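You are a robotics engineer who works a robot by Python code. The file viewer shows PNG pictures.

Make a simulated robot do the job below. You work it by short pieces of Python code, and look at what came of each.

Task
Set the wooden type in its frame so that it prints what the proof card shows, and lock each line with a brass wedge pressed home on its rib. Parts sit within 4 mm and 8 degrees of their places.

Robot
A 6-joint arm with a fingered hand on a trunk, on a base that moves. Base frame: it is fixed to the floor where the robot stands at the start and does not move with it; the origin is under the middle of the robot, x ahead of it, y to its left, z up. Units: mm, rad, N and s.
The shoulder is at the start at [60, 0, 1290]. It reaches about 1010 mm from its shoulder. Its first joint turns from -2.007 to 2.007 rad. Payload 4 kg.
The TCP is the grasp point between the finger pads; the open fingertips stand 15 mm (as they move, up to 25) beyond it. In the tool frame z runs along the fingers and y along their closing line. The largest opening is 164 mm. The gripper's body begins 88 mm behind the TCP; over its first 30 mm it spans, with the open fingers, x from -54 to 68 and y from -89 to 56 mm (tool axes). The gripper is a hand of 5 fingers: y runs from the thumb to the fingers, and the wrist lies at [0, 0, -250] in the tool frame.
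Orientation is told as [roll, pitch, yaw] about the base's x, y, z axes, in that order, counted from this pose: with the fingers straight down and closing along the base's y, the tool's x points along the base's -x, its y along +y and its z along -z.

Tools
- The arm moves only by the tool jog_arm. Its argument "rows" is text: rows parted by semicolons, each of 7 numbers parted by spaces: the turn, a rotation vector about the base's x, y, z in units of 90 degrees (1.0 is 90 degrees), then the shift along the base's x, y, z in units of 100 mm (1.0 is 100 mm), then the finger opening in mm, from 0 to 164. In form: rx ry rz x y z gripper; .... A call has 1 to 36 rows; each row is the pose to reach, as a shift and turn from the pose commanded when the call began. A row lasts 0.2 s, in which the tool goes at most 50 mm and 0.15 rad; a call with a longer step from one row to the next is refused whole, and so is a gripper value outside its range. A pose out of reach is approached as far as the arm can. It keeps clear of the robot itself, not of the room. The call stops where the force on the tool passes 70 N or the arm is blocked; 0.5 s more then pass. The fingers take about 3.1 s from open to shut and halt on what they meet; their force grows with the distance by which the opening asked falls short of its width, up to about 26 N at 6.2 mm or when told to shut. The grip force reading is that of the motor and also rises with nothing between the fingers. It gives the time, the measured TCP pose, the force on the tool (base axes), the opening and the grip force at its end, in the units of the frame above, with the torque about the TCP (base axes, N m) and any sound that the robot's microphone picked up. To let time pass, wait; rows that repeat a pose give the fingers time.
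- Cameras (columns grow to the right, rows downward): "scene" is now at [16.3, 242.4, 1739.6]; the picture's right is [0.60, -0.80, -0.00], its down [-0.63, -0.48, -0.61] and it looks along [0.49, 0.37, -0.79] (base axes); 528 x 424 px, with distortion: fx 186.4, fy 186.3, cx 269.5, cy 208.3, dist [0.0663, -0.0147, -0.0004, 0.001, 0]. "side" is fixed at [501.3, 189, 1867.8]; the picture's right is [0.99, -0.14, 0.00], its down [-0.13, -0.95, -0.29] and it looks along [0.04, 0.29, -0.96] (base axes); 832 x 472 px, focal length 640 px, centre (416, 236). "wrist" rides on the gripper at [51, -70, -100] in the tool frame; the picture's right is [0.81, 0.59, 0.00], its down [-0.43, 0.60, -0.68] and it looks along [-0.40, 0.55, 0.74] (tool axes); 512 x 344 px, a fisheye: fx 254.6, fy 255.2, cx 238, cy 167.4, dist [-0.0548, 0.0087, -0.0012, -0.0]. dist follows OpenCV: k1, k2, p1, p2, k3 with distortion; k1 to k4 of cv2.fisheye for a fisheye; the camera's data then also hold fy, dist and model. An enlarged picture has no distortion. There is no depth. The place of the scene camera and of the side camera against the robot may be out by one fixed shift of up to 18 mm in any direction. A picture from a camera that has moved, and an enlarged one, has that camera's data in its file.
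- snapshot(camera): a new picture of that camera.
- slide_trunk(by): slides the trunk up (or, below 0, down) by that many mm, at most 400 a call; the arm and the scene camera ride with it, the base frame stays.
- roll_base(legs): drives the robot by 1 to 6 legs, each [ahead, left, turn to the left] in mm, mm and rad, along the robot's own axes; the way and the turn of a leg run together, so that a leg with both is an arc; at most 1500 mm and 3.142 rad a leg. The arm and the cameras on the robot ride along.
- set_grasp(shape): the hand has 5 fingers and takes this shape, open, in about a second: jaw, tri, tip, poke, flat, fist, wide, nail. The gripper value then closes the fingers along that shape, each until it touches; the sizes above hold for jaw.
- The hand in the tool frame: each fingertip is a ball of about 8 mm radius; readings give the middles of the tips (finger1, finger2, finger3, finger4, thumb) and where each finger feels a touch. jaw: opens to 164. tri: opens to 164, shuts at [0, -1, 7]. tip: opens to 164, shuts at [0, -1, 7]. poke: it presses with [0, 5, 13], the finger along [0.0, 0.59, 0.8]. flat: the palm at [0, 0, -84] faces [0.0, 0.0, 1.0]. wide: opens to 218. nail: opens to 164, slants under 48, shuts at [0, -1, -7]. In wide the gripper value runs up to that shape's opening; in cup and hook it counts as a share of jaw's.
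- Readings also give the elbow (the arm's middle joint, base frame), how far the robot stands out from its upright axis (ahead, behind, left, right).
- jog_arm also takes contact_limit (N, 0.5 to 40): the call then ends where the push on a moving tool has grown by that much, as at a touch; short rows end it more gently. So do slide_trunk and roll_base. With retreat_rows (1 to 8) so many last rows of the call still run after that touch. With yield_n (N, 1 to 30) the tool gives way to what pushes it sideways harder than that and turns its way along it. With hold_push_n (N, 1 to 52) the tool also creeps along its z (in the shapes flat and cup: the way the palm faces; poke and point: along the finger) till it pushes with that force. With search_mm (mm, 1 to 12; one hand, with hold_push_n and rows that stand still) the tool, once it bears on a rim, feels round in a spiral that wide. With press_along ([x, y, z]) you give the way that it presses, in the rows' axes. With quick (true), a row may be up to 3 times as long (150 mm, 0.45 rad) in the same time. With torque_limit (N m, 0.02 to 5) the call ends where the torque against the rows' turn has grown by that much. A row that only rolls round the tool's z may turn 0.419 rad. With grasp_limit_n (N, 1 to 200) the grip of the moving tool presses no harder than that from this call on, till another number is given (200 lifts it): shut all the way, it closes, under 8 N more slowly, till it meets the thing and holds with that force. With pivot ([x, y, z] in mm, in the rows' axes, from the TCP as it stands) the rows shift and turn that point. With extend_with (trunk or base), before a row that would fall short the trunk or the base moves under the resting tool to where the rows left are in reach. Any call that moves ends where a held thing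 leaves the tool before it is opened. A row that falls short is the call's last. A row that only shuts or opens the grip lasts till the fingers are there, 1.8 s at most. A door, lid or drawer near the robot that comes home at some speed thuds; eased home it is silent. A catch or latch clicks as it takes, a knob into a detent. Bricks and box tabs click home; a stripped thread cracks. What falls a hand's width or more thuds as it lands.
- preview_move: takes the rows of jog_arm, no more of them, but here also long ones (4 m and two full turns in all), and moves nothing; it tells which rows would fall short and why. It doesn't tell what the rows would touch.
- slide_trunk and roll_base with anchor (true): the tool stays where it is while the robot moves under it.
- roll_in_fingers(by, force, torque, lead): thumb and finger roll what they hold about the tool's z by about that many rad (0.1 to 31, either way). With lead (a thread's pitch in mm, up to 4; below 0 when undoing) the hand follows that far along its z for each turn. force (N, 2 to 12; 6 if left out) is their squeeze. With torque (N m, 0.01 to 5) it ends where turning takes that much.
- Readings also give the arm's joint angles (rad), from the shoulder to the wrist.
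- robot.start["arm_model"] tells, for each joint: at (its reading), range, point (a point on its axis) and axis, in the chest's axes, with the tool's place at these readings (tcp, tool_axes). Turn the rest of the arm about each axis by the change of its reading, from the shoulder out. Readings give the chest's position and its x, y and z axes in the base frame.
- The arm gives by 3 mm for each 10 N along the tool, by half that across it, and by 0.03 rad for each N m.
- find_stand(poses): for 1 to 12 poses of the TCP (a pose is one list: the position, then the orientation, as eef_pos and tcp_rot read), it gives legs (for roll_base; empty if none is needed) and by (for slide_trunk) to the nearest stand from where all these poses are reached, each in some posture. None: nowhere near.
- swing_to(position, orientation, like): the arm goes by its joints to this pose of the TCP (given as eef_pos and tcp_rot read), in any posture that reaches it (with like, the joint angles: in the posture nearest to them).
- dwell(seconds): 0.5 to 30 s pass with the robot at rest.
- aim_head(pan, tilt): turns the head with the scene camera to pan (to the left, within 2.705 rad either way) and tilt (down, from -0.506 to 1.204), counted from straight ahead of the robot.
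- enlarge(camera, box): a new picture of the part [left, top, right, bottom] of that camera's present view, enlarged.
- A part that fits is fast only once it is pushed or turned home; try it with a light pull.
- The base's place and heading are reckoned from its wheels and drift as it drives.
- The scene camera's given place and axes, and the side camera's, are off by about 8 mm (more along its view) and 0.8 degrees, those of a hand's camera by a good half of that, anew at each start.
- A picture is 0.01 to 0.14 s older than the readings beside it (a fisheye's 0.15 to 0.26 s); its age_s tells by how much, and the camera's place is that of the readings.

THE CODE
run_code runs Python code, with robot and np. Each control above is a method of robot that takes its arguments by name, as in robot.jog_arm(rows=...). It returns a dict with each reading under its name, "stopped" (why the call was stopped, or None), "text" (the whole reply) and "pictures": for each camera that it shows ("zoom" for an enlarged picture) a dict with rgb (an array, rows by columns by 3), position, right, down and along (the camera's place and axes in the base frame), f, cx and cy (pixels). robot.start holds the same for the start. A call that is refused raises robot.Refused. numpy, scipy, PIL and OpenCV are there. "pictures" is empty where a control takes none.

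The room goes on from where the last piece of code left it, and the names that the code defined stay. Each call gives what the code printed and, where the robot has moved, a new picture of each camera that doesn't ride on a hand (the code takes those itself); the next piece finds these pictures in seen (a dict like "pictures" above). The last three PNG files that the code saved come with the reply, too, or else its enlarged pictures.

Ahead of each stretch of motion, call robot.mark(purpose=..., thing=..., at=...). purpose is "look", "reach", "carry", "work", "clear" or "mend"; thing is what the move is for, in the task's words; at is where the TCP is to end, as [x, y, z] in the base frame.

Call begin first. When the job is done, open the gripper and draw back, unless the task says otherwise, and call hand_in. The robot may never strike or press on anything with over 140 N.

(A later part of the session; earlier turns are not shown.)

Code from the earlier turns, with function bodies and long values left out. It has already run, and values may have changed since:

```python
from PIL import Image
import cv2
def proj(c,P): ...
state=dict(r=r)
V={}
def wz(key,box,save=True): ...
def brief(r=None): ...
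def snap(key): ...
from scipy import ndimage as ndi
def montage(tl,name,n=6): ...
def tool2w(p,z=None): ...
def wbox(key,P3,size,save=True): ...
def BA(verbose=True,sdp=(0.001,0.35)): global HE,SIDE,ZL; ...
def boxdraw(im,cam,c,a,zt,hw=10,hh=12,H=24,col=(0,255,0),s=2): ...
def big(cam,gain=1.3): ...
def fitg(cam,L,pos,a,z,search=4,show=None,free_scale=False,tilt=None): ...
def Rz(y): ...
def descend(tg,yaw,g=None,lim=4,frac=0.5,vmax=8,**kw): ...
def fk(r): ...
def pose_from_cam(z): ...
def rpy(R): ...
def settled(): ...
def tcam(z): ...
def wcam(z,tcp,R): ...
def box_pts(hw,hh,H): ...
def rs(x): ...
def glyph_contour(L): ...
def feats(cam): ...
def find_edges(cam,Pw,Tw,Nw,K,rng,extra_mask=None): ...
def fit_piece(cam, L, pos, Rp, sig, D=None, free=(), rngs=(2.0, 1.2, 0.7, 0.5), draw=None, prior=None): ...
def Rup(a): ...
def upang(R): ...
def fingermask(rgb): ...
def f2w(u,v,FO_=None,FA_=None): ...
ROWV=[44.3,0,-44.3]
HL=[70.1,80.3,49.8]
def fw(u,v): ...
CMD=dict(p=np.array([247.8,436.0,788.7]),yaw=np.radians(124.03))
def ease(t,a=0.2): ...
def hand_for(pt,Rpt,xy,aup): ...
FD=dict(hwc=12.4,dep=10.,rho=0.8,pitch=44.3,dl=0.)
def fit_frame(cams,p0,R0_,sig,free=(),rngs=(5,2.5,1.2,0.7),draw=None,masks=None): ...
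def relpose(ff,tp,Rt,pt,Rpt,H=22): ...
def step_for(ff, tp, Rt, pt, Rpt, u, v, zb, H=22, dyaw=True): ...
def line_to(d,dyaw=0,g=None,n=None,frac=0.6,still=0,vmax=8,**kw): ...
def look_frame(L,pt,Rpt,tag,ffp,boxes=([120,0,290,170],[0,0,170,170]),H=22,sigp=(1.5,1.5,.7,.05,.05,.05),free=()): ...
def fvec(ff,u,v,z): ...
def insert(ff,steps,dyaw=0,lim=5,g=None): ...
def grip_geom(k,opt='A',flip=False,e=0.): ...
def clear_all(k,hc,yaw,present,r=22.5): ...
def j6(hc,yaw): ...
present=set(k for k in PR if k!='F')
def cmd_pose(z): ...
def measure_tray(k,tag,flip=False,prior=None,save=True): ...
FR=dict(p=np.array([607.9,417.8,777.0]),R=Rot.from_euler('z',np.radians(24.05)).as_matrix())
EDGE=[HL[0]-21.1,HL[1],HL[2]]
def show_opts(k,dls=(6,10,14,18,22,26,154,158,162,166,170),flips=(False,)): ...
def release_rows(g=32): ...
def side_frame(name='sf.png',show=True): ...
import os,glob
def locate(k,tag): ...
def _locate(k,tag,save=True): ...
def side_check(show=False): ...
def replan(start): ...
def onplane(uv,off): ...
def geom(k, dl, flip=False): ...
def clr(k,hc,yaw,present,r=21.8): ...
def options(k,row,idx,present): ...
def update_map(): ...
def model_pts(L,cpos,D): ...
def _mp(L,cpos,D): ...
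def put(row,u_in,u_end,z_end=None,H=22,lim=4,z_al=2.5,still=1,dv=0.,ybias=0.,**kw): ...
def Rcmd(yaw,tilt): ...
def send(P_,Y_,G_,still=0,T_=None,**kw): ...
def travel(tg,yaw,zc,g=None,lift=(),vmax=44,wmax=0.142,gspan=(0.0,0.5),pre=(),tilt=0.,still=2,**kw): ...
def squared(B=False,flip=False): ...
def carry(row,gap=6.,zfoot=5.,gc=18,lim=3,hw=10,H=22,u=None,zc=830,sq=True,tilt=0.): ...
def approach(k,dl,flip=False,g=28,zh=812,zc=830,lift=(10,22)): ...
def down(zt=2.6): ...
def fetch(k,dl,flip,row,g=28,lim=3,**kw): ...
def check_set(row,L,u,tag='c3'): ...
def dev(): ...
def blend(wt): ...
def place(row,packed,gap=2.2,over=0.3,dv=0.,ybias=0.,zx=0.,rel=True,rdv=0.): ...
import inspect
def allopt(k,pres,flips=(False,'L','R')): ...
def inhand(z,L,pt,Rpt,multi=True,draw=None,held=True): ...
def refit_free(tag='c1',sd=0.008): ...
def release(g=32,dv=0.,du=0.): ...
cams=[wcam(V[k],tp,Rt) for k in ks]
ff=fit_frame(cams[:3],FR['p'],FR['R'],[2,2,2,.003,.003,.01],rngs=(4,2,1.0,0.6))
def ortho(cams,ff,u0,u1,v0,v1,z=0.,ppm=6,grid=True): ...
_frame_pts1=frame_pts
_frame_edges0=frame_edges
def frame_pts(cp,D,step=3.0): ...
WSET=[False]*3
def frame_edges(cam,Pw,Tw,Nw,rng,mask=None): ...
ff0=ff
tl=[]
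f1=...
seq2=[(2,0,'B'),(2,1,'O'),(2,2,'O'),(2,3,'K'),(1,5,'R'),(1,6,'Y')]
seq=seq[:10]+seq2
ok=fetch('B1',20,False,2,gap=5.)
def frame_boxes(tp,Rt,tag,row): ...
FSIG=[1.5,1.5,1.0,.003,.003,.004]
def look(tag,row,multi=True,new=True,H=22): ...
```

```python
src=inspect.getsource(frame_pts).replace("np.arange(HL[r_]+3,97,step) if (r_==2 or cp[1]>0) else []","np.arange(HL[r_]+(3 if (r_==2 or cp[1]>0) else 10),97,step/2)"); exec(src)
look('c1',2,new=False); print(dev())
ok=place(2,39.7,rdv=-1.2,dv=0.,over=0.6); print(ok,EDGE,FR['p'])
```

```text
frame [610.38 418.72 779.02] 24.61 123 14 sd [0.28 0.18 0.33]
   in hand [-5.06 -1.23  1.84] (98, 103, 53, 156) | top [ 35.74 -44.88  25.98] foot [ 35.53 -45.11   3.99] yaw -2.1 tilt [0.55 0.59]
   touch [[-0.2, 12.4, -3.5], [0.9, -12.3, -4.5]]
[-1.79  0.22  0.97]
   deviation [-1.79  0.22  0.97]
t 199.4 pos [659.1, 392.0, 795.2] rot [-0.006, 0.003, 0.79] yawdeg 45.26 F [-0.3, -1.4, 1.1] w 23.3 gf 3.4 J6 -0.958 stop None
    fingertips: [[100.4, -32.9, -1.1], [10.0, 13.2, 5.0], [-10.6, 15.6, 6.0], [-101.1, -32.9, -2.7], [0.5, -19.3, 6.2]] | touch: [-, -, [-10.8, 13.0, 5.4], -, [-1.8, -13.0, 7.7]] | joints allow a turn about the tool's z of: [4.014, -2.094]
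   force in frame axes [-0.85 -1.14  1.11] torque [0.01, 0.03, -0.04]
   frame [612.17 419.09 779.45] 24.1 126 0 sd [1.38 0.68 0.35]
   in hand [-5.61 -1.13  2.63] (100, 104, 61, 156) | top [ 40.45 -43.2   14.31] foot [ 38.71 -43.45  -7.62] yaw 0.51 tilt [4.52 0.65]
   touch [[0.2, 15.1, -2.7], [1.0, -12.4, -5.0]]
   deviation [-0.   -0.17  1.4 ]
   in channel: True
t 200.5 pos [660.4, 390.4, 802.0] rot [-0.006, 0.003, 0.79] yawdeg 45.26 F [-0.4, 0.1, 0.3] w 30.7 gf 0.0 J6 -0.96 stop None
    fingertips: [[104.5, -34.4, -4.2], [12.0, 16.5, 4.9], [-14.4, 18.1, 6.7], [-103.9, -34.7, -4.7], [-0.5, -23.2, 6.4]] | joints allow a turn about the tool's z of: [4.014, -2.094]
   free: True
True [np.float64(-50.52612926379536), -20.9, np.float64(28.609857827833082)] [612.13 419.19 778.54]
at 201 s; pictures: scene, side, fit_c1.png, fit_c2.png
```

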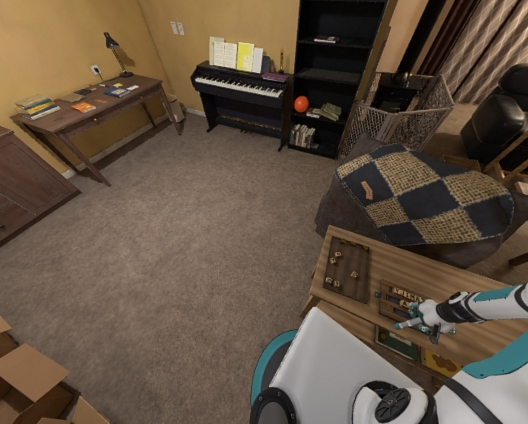

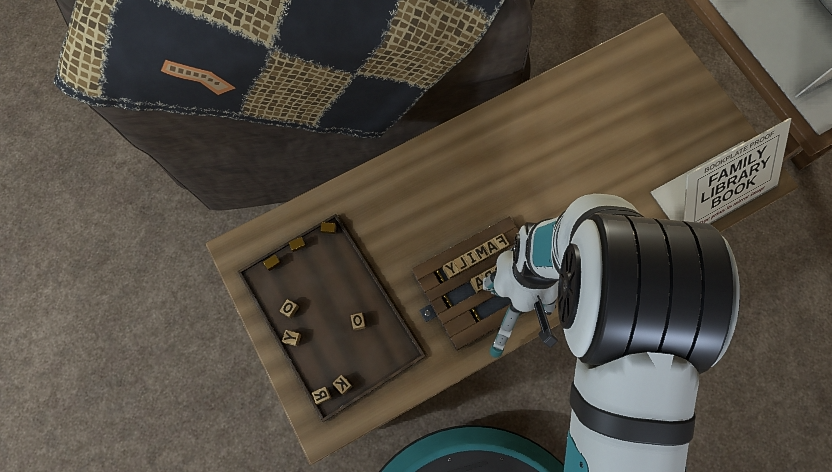

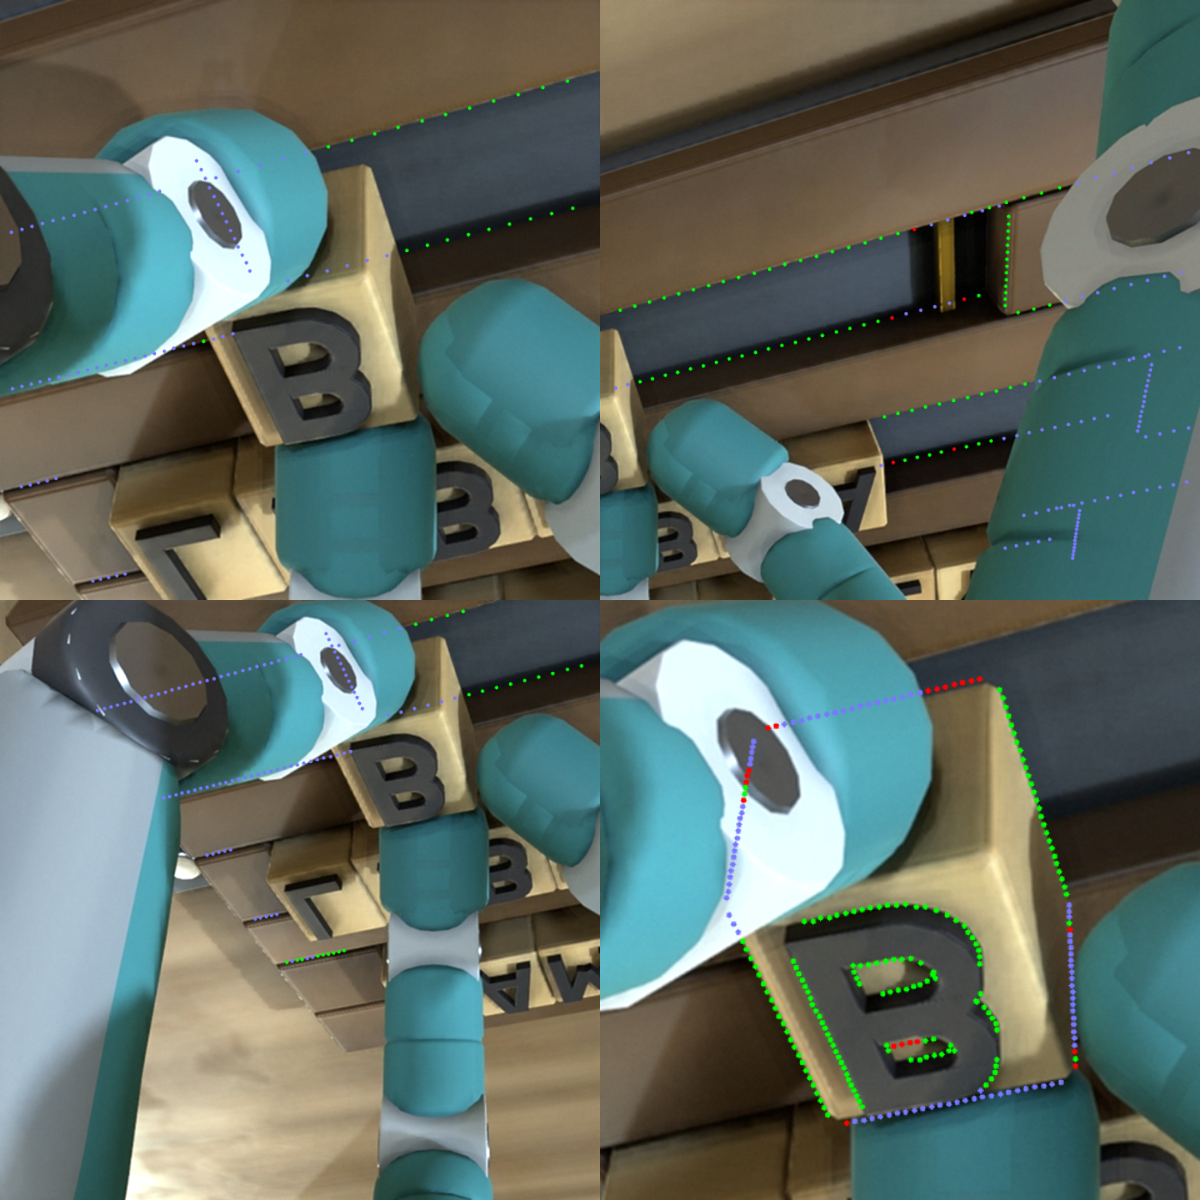

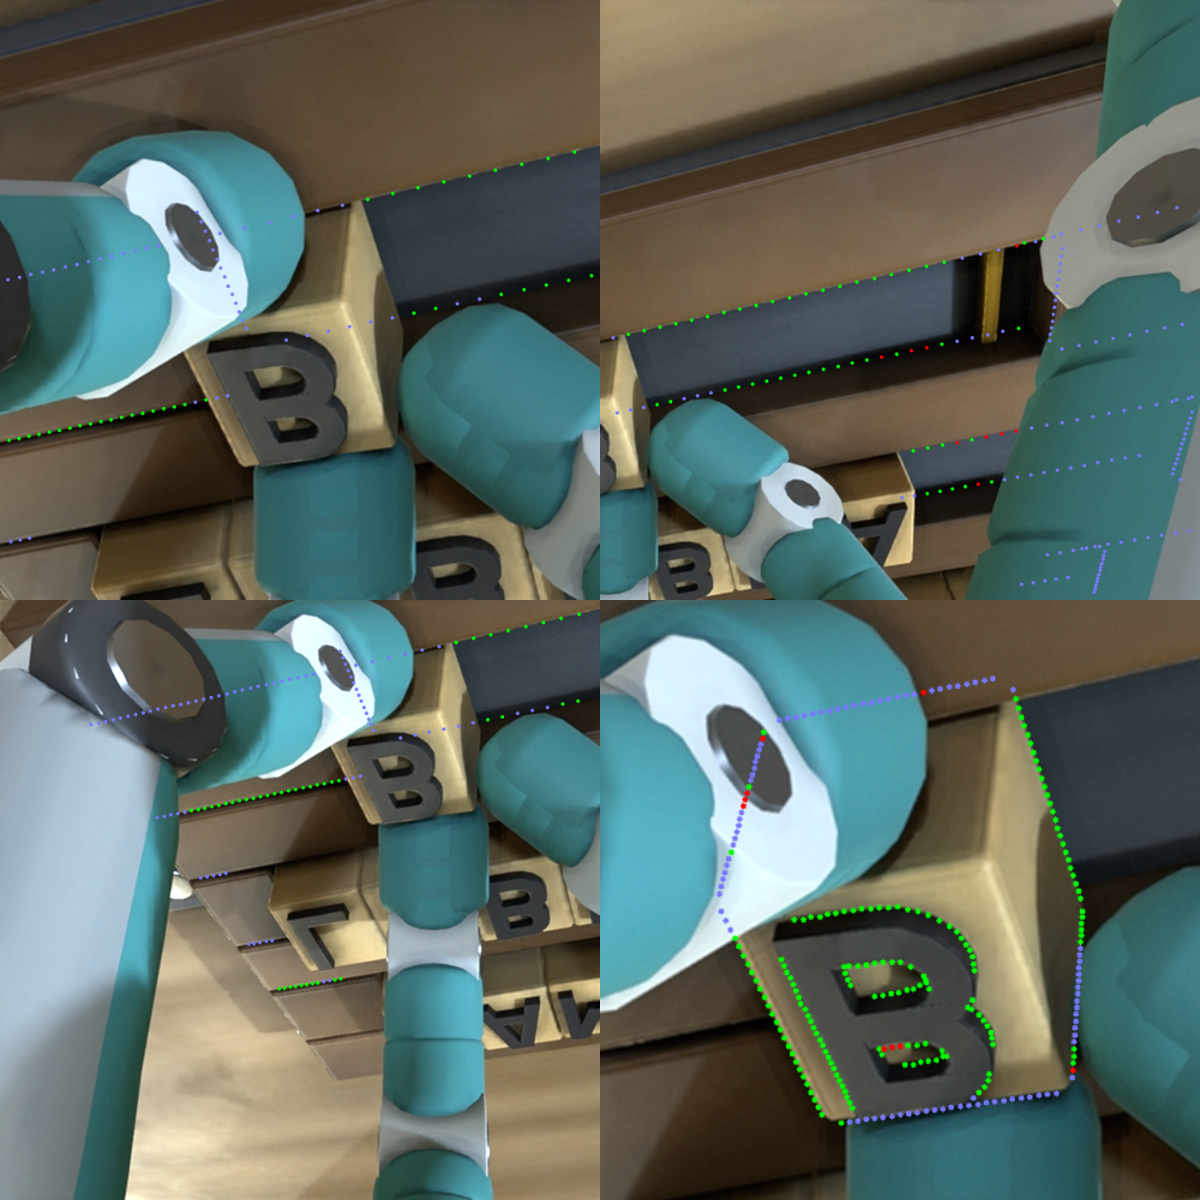

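```python
q=check_set(2,'B',39.3); os.remove('c3.png'); os.remove('fit_c3.png'); print(update_map()); print(options('O2',2,1,present)[:2])
FR['p'][2]=778.2
if q[2]<13.2:
    ok=fetch('O2',20,False,2,gap=5.); print(ok, dev())
```

```text
set B [ 37.55 -45.1   11.02] yaw 0.2 tilt [-0.36 -0.1 ] (104, 107, 90, 156)
tray check, off: {'W1': ([-0.3, 0.9], np.float64(0.0), 0.72), 'W2': ([-0.5, 0.8], np.float64(-1.4), 0.75), 'W3': ([-0.7, 0.5], np.float64(-0.5), 0.64)}
{}
[(0.4, 'O2', 20, False, (65.2, 'Y1'), (19.9, 'R2'), -4), (0.6, 'O2', 23, False, (64.2, 'Y1'), (14.2, 'R2'), -7)]
rows 12 turn -17 J6 -0.06
t 204.3 pos [382.2, 368.0, 811.9] rot [-0.002, -0.006, 0.492] yawdeg 28.19 F [0.0, -0.5, 0.2] w 26.4 gf 0.1 J6 -0.051 stop None
    mean force: [-0.05, 0.0, -0.08] | fingertips: [[112.9, -36.7, -11.2], [12.8, 18.3, 7.1], [-12.8, 18.6, 6.9], [-110.1, -36.2, -9.4], [-0.4, -21.9, 7.4]] | joints allow a turn about the tool's z of: [2.967, -2.967]
     O2 [ 0.96 -0.9  -1.56] da 0.1 0.58
   map [390.54 365.37 785.16] own [390.54 365.32 785.16]
   offset [ 0.8  -1.5  -0.64]
t 205.7 pos [382.2, 363.7, 789.0] rot [-0.002, -0.006, 0.492] yawdeg 28.19 F [0.7, -0.3, 0.1] w 26.4 gf 0.1 J6 -0.045 stop None
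    fingertips: [[112.9, -36.7, -11.2], [12.8, 18.3, 7.1], [-12.8, 18.6, 6.9], [-110.1, -36.2, -9.4], [-0.4, -21.9, 7.4]] | joints allow a turn about the tool's z of: [2.967, -2.967]
   O2 at [391.38 365.9  783.34] d [0.84 0.56] da -0.4 (87, 113, 85, 156)
   in tool [-6.31 -1.58  4.48]
rows 13 turn 15 J6 -0.87
t 209.8 pos [636.0, 378.6, 807.1] rot [-0.003, -0.002, 0.753] yawdeg 43.14 F [0.1, 0.2, 0.1] w 23.4 gf 2.2 J6 -0.878 stop None
    mean force: [0.3, -0.4, -0.29] | fingertips: [[101.7, -33.0, -1.3], [10.1, 13.5, 4.8], [-12.4, 15.9, 6.6], [-101.0, -32.6, -2.3], [0.2, -18.9, 5.6]] | touch: [-, -, [-10.3, 9.5, 6.7], -, [-2.3, -13.0, 6.3]] | joints allow a turn about the tool's z of: [3.84, -2.094]
   frame [610.07 420.99 778.62] 24.05 122 14 sd [0.24 0.24 0.39]
   in hand [-5.9  -1.28  2.44] (104, 114, 76, 156) | top [ 15.08 -46.62  26.03] foot [ 14.85 -46.71   4.04] yaw -1.87 tilt [0.6  0.25]
   touch [[0.3, 11.6, -4.2], [0.8, -12.2, -3.9]]
True [-1.14  2.48  0.42]
at 210 s; pictures: scene, side, sf.png, fit_c1.png
```

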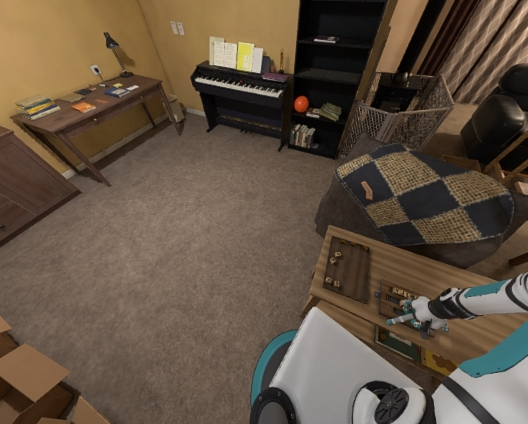

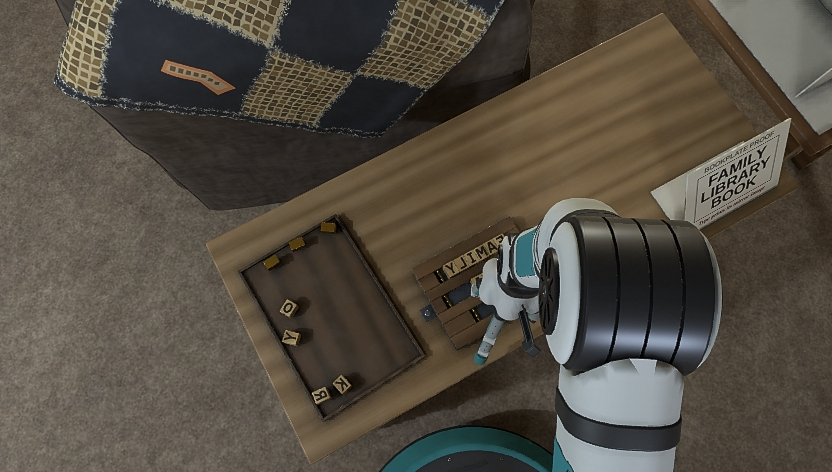

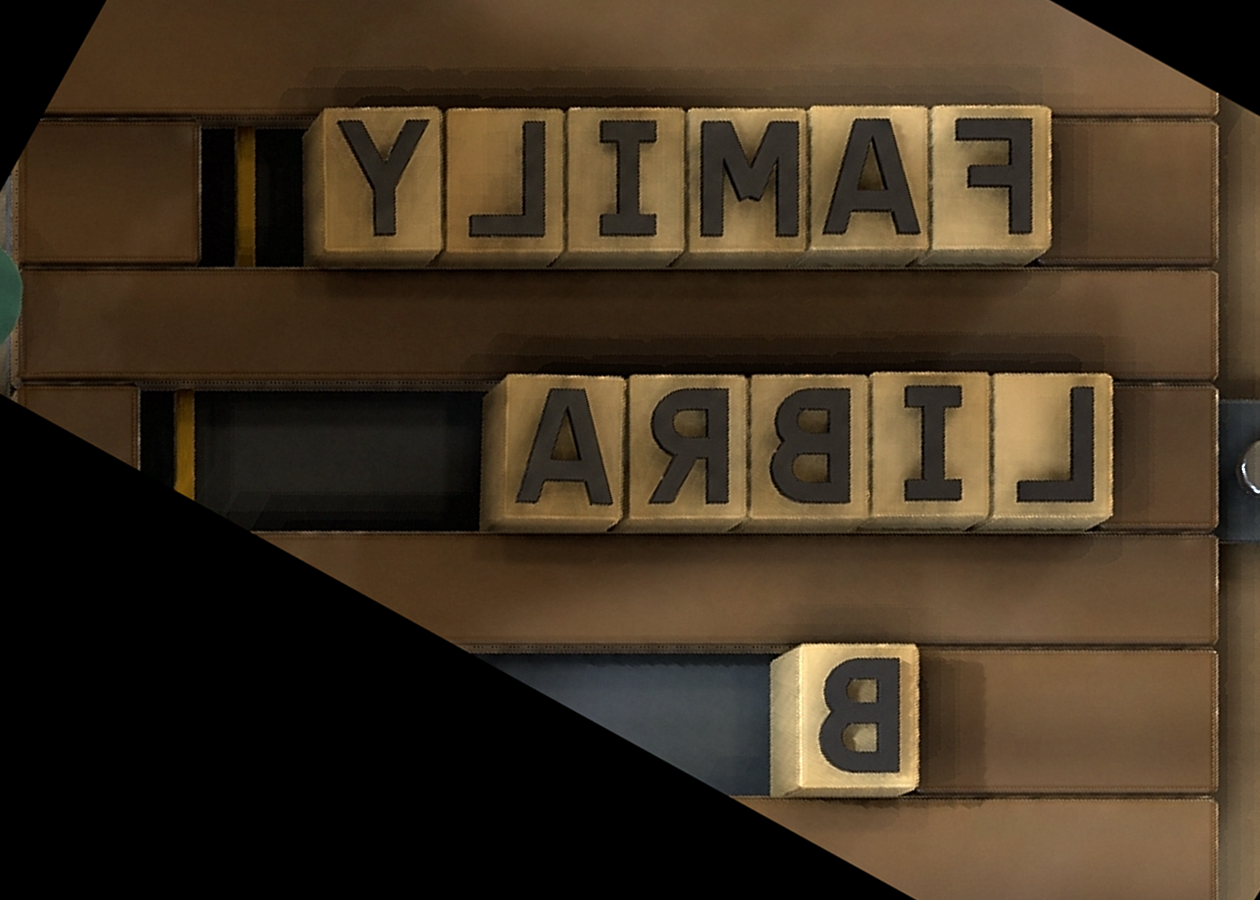

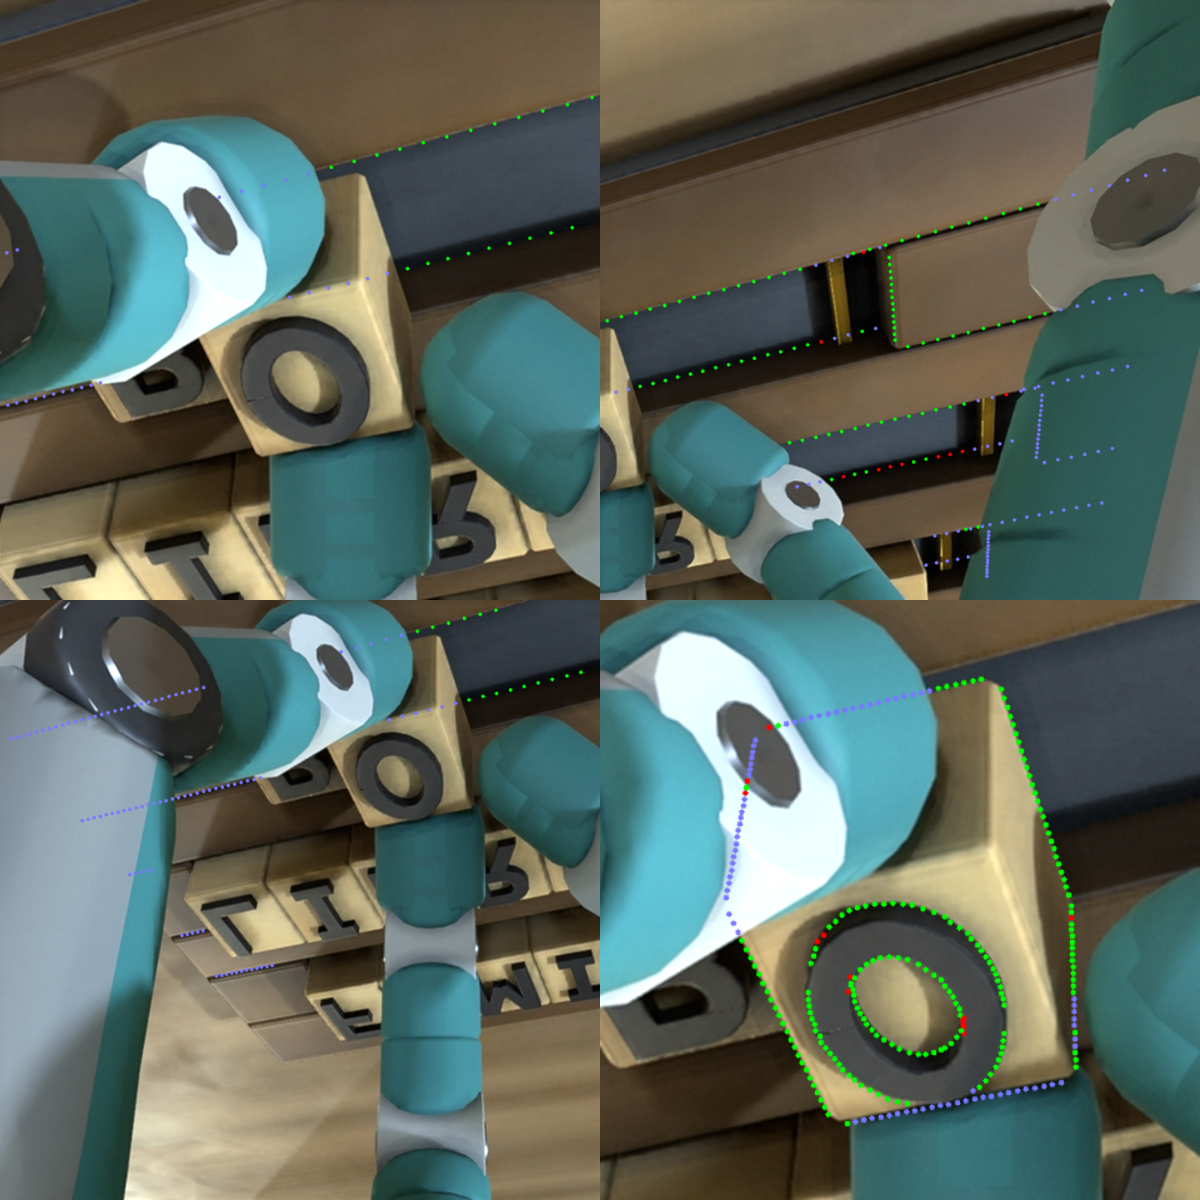

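```python
ok=place(2,19.55,rdv=-1.2,dv=0.,over=0.3); print(ok,EDGE,FR['p'])
```

```text
deviation [-1.14  2.48  0.42]
t 210.8 pos [637.2, 380.7, 805.2] rot [-0.003, -0.002, 0.784] yawdeg 44.92 F [-0.4, -0.1, -1.1] w 23.4 gf 3.0 J6 -0.908 stop None
    mean force: [-0.03, -0.22, -0.2] | fingertips: [[101.7, -33.0, -1.3], [10.1, 13.5, 4.8], [-12.4, 15.9, 6.6], [-101.0, -32.6, -2.3], [0.2, -18.9, 5.6]] | touch: [-, -, [-9.8, 10.5, 7.2], -, [-2.0, -13.0, 6.1]] | joints allow a turn about the tool's z of: [3.84, -2.094]
   frame [611.38 419.97 778.7 ] 24.17 123 14 sd [0.25 0.23 0.39]
   in hand [-5.99 -1.21  2.56] (103, 114, 74, 156) | top [ 16.19 -44.37  23.77] foot [ 15.98 -44.53   1.77] yaw -0.12 tilt [0.54 0.42]
   touch [[-0.6, 12.3, -4.6], [0.5, -12.4, -3.6]]
   deviation [-0.36  1.02  0.5 ]
t 212.5 pos [639.9, 382.7, 796.8] rot [-0.003, -0.002, 0.784] yawdeg 44.92 F [-1.2, -0.2, 0.1] w 23.0 gf 2.9 J6 -0.915 stop None
    fingertips: [[101.7, -33.0, -1.3], [10.1, 13.5, 4.8], [-10.3, 14.9, 6.3], [-101.0, -32.6, -2.3], [0.2, -18.9, 5.6]] | touch: [-, -, [-9.4, 10.3, 6.3], -, [-1.2, -12.3, 5.8]] | joints allow a turn about the tool's z of: [3.84, -2.094]
   force in frame axes [-1.18  0.31  0.1 ] torque [0.01, -0.05, -0.01]
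   frame [611.71 419.99 778.47] 24.2 95 14 sd [0.25 0.21 0.32]
   in hand [-5.7  -1.27  1.29] (102, 111, 54, 156) | top [ 19.39 -44.48  16.67] foot [ 16.77 -44.66  -5.17] yaw 1.42 tilt [6.83 0.48]
   touch [[0.3, 12.1, -5.0], [-0.0, -11.9, -4.6]]
   deviation [-0.05  0.9   0.27]
   in channel: False
False [np.float64(-50.52612926379536), -20.9, np.float64(28.609857827833082)] [611.98 419.47 778.3 ]
at 213 s; pictures: scene, side, fit_c1.png, fit_c2.png
```

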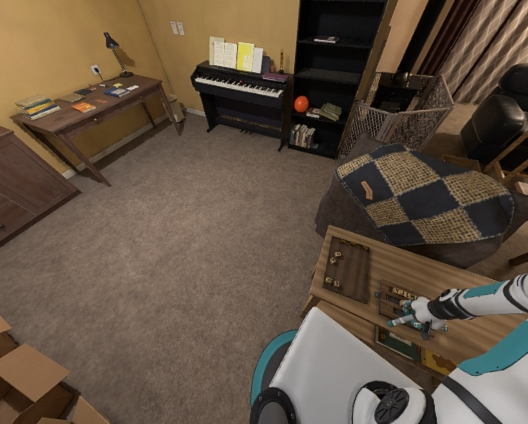

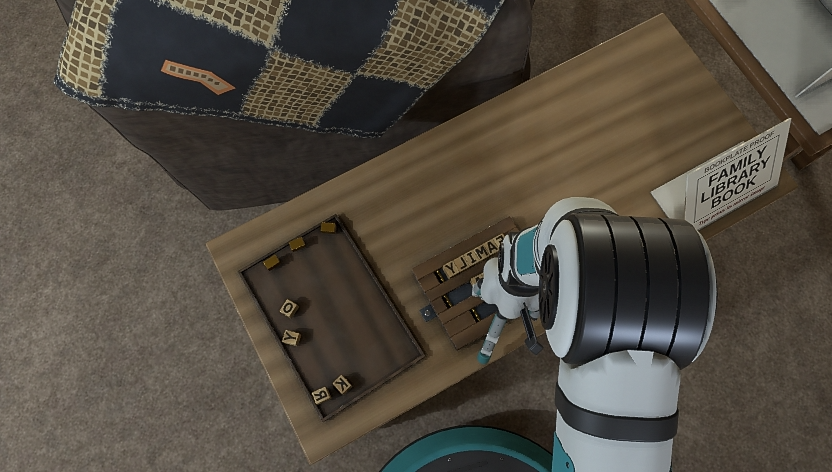

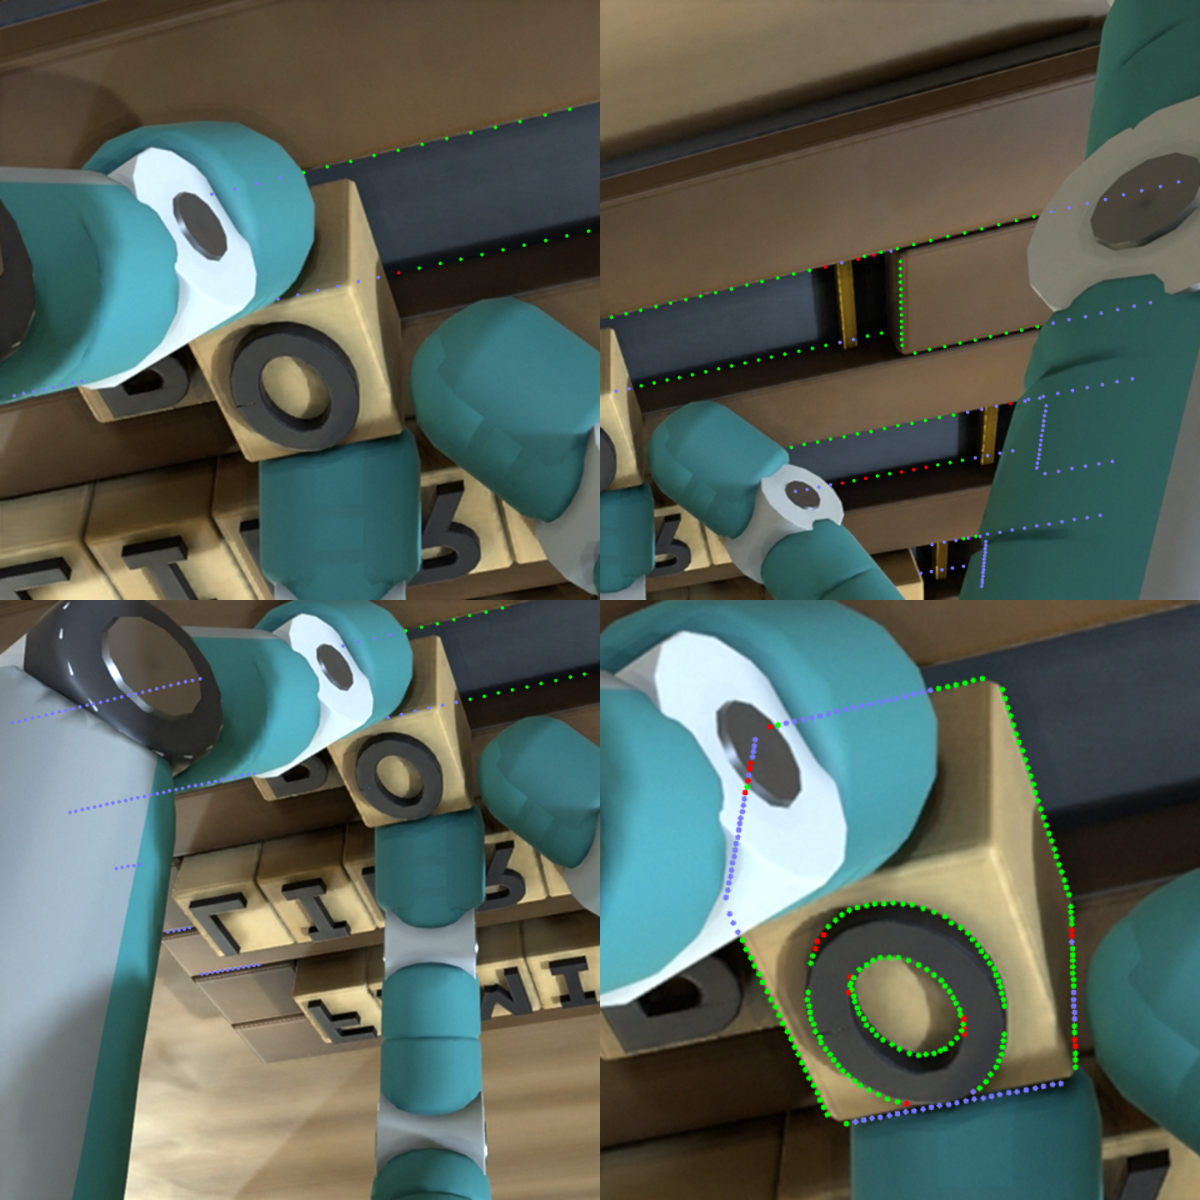

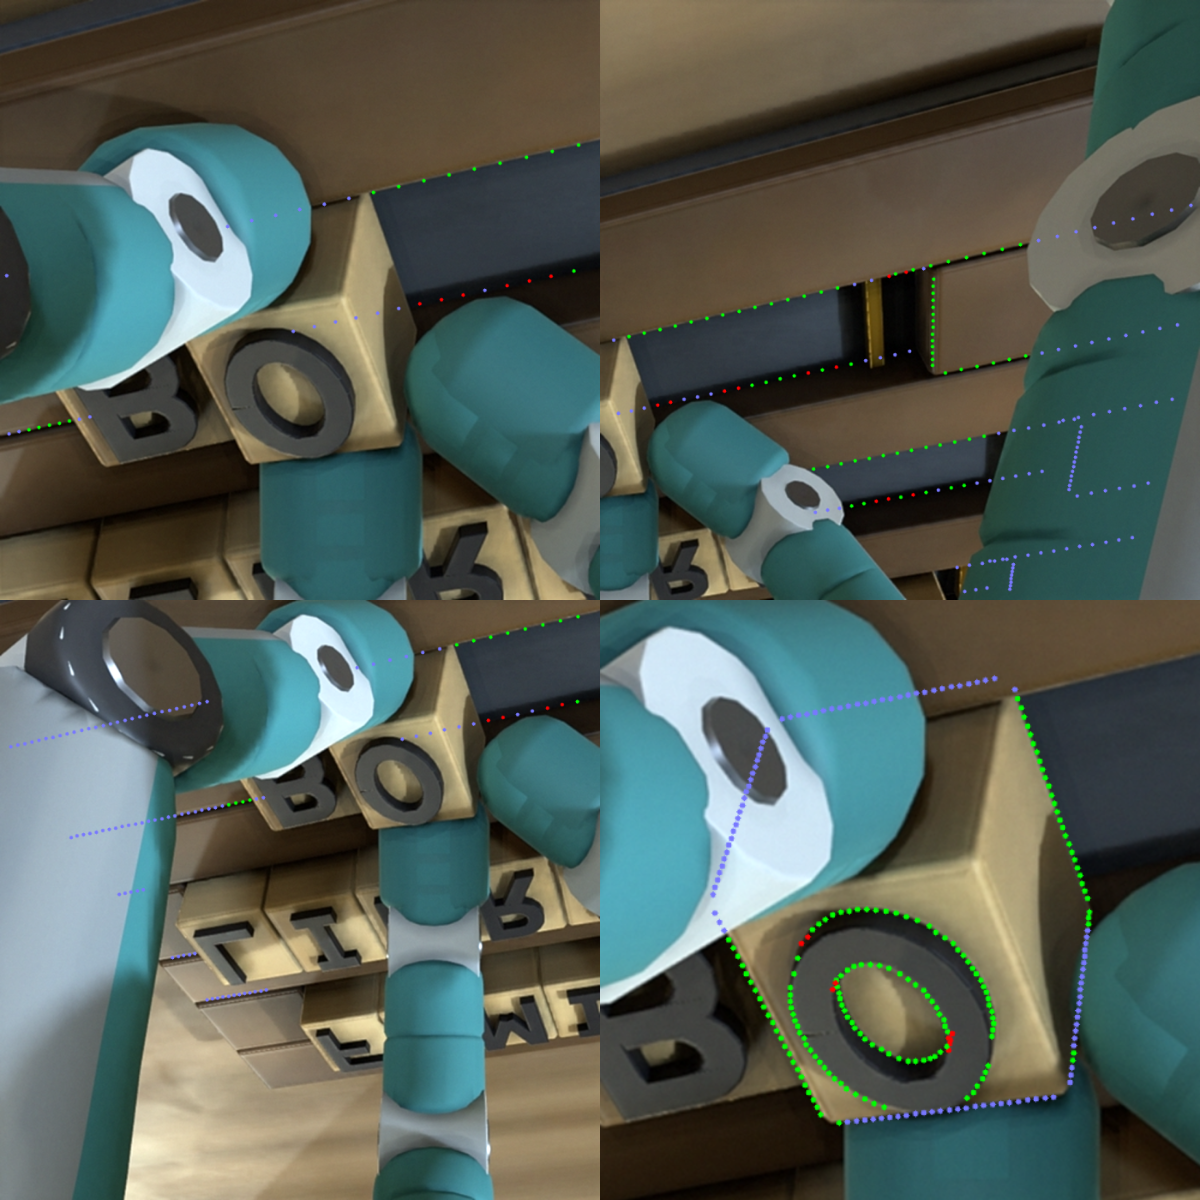

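```python
print(release(dv=-1.2)); q=check_set(2,'O',18.0); os.remove('c3.png'); EDGE[2]=q[0]-10.1
print(update_map()); print(options('O1',2,2,present)[:4])
for dl in (17,20,23):
    hc,yaw=geom('O1',dl,False); print(dl,np.degrees(j6(hc,yaw)),clr('O1',hc,yaw,present))
```

```text
t 213.6 pos [642.0, 382.1, 800.9] rot [-0.003, -0.002, 0.784] yawdeg 44.92 F [-0.5, -0.3, -0.1] w 30.6 gf 0.1 J6 -0.915 stop None
    fingertips: [[104.2, -34.0, -3.3], [11.5, 17.3, 5.0], [-13.0, 18.1, 7.2], [-103.0, -33.3, -2.8], [-0.4, -23.7, 5.7]] | joints allow a turn about the tool's z of: [3.84, -2.094]
   free: True
True
   set O [ 19.08 -45.8   11.69] yaw 0.6 tilt [ 0.36 -6.09] (101, 118, 85, 156)
tray check, off: {'W1': ([-0.3, 0.9], np.float64(0.0), 0.73), 'W2': ([-0.5, 0.8], np.float64(-1.2), 0.73), 'W3': ([-0.7, 0.5], np.float64(-0.4), 0.65)}
{}
[(0.7, 'O1', 20, True, (5.5, 'Y1'), (42.9, 'W1'), -131), (0.9, 'O1', 20, False, (6.6, 'Y1'), (51.0, 'K'), 50), (0.9, 'O1', 17, True, (4.3, 'Y1'), (38.2, 'W1'), -128), (1.0, 'O1', 23, True, (6.7, 'Y1'), (47.6, 'W1'), -134)]
17 52.52272909192604 [(7.7, 'Y1'), (47.8, 'Y1'), (37.3, 'W1'), (46.0, 'K'), (93.8, 'W1')]
20 49.5552815979278 [(6.6, 'Y1'), (48.1, 'Y1'), (37.2, 'W1'), (51.0, 'K'), (97.8, 'W1')]
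23 46.58590260071501 [(5.5, 'Y1'), (48.4, 'Y1'), (37.3, 'W1'), (56.3, 'K'), (101.7, 'W1')]
at 214 s; pictures: scene, side, fit_c3.png
```

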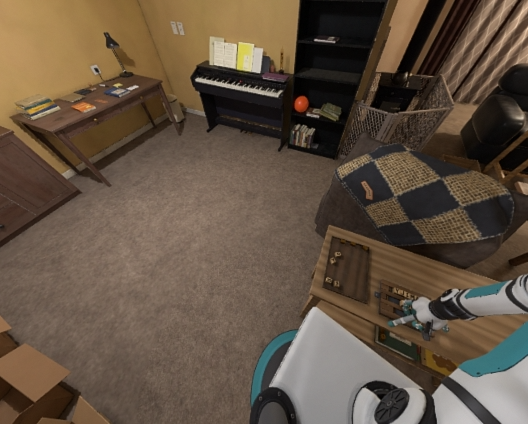

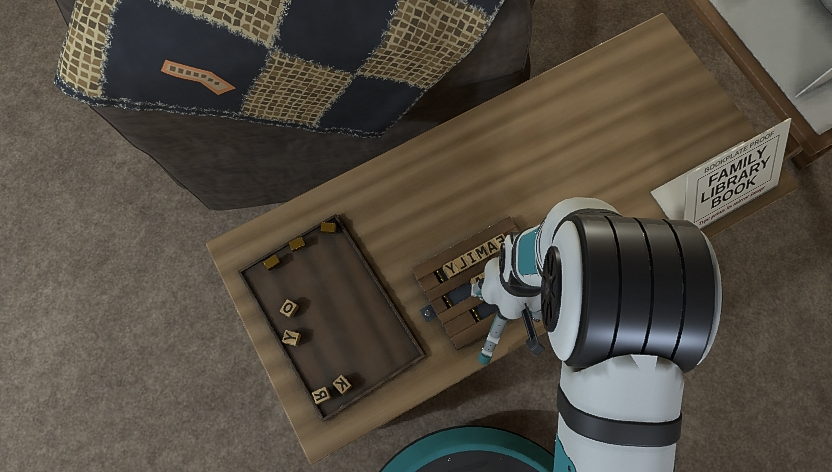

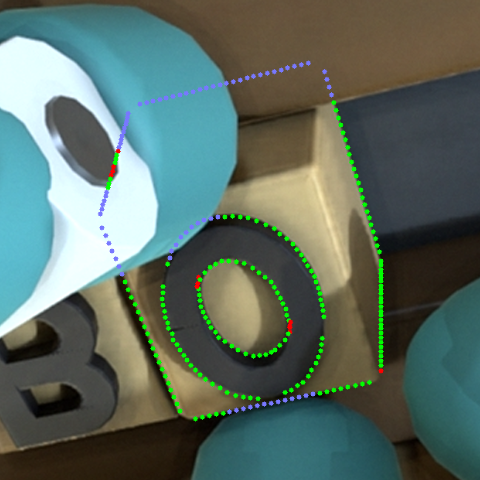

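```python
q=check_set(2,'O',18.5); os.remove('c3.png')
Image.fromarray(cv2.resize(V['c3p']['rgb'],None,fx=2,fy=2,interpolation=cv2.INTER_CUBIC)).save('t.png')
```

```text
set O [ 18.98 -46.13  12.1 ] yaw 0.5 tilt [ 0.23 -5.96] (100, 118, 87, 156)
at 214 s; pictures: fit_c3.png, t.png
```

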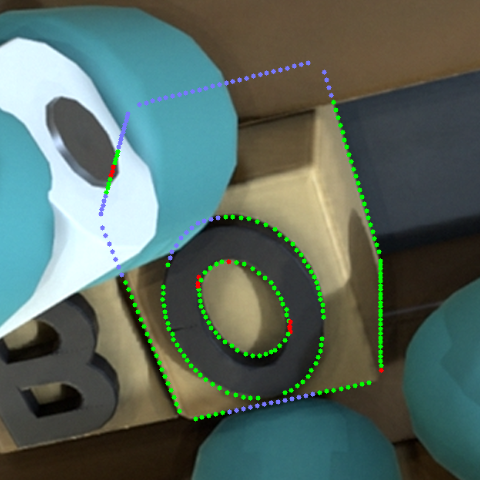

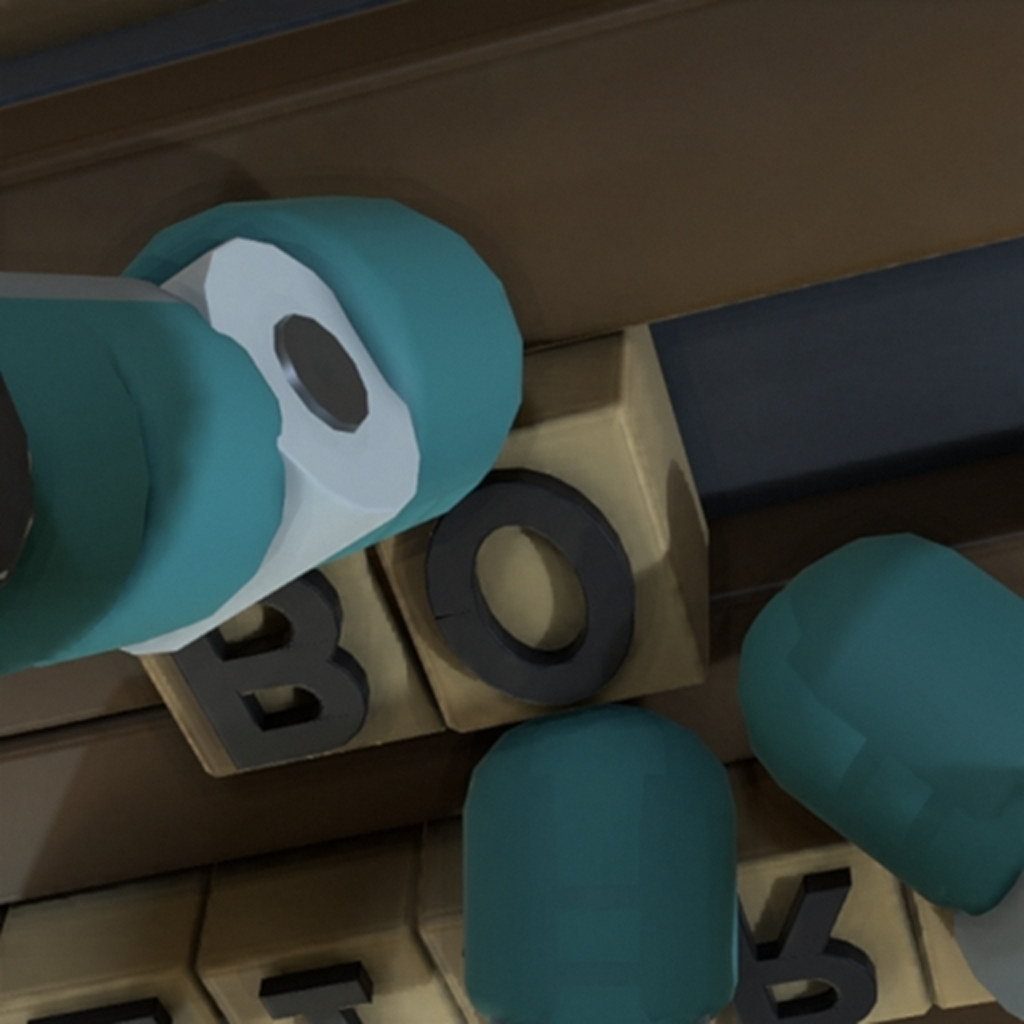

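```python
tag='c3'; tp,Rt=cmd_pose(V[tag]); cams=[wcam(V[q],tp,Rt) for q in (tag+'p',tag+'0',tag+'1')]
ff=fit_frame(cams,FR['p'],FR['R'],FSIG,rngs=(3,2,1.0,0.6)); print(ff['p'],ff['n'])
def wire(im,cam,p,R,col,hw=10.05,hh=12.05,H=22,s=2):
    C=np.array([[-hw,-hh,0],[hw,-hh,0],[hw,hh,0],[-hw,hh,0]]); E=[(C[i],C[(i+1)%4]) for i in range(4)]+[(c,c-[0,0,H]) for c in C]
    for a,b in E:
        uv=proj(cam,p+np.array([a,b])@R.T)*s+(s-1)/2; cv2.line(im,tuple((uv[0]*16).astype(int)),tuple((uv[1]*16).astype(int)),col,1,cv2.LINE_AA,4)
ims=[]
for sd in (0.001,0.1):
    im=big(cams[0],1.5)
    for L,u in (('O',19),('B',39.3)):
        f=fit_piece(cams[0],L,ff['p']+ff['R']@[u,ROWV[2],11.5],ff['R'],[2,1,1.5,sd,sd,.03],free=('gs',)); Rr=ff['R'].T@f['R']
        print(sd,L,(f['p']-ff['p'])@ff['R'],np.degrees(Rr[:2,2]),f['inl'],f['D']['gs']); wire(im,cams[0],f['p'],f['R'],(255,0,0))
    ims.append(im[250:850,100:800])
Image.fromarray(np.hstack(ims)).save('t.png')
```

```text
[611.3  420.24 778.09] 125
0.001 O [ 18.86 -46.13  12.34] [ 0.01 -0.  ] (81, 114, 51, 156) 1.0125591521585415
0.001 B [ 39.25 -45.06  11.58] [ 0. -0.] (69, 107, 46, 156) 0.9870831362015079
0.1 O [ 19.08 -45.77  11.61] [ 0.34 -6.71] (102, 118, 85, 156) 1.0111660032451477
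0.1 B [ 39.31 -45.05  11.47] [ 0.36 -0.65] (72, 107, 48, 156) 0.9882112143411926
at 214 s; pictures: t.png
```

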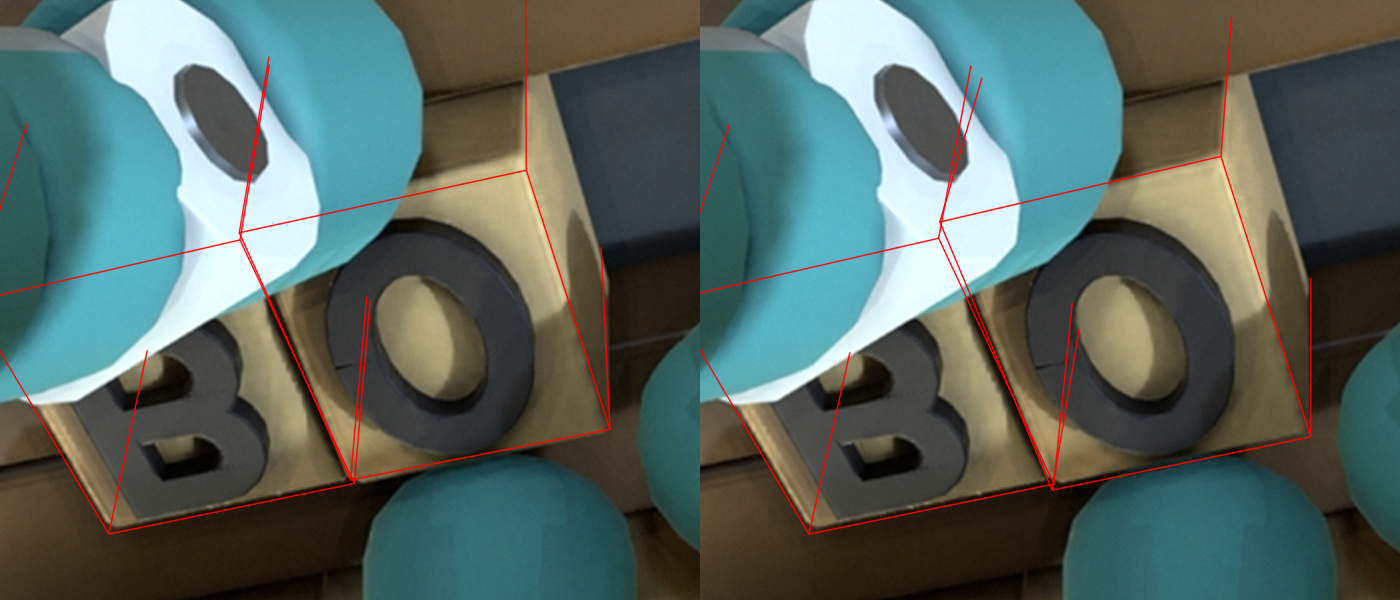

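```python
fO=f=fit_piece(cams[0],'O',ff['p']+ff['R']@[19,ROWV[2],11.5],ff['R'],[2,1,1.5,.1,.1,.03],free=('gs',))
tipw=tp+Rt@np.array([-13.3,18.6,7.]); tf=(tipw-ff['p'])@ff['R']; print('finger3 in frame',tf, 'tcp',(tp-ff['p'])@ff['R'])
p0=CMD['p'].copy(); zt=(tp-ff['p'])[2]; d=fvec(ff,19-tf[0],-38.3-tf[1],0)
P_=[p0+[0,0,(33.8-zt)*0.8],p0+0.45*d+[0,0,33.8-zt],p0+d+[0,0,33.3-zt],p0+d+[0,0,31.-zt],p0+d+[0,0,29.4-zt]]
robot.mark(purpose='mend',thing='type O, cocked in its channel',at=P_[-1].tolist())
r=send(P_,[CMD['yaw']]*5,[32]*5,contact_limit=3,still=1); brief(r)
q=check_set(2,'O',19); os.remove('c3.png')
```

```text
finger3 in frame [ 19.81 -24.78  16.26] tcp [ 13.96 -46.86  23.34]
t 215.2 pos [645.5, 369.6, 809.4] rot [-0.003, -0.002, 0.784] yawdeg 44.92 F [-0.4, -0.8, 0.4] w 32.3 gf 0.1 J6 -0.929 stop None
    fingertips: [[112.0, -37.5, -9.5], [14.2, 18.9, 5.1], [-14.3, 18.7, 6.3], [-113.5, -37.2, -11.4], [0.1, -23.7, 5.4]] | joints allow a turn about the tool's z of: [4.014, -2.094]
   set O [ 18.83 -44.62  11.03] yaw 0.1 tilt [-0.02 -0.69] (96, 114, 82, 156)
at 215 s; pictures: scene, side, fit_c3.png
```

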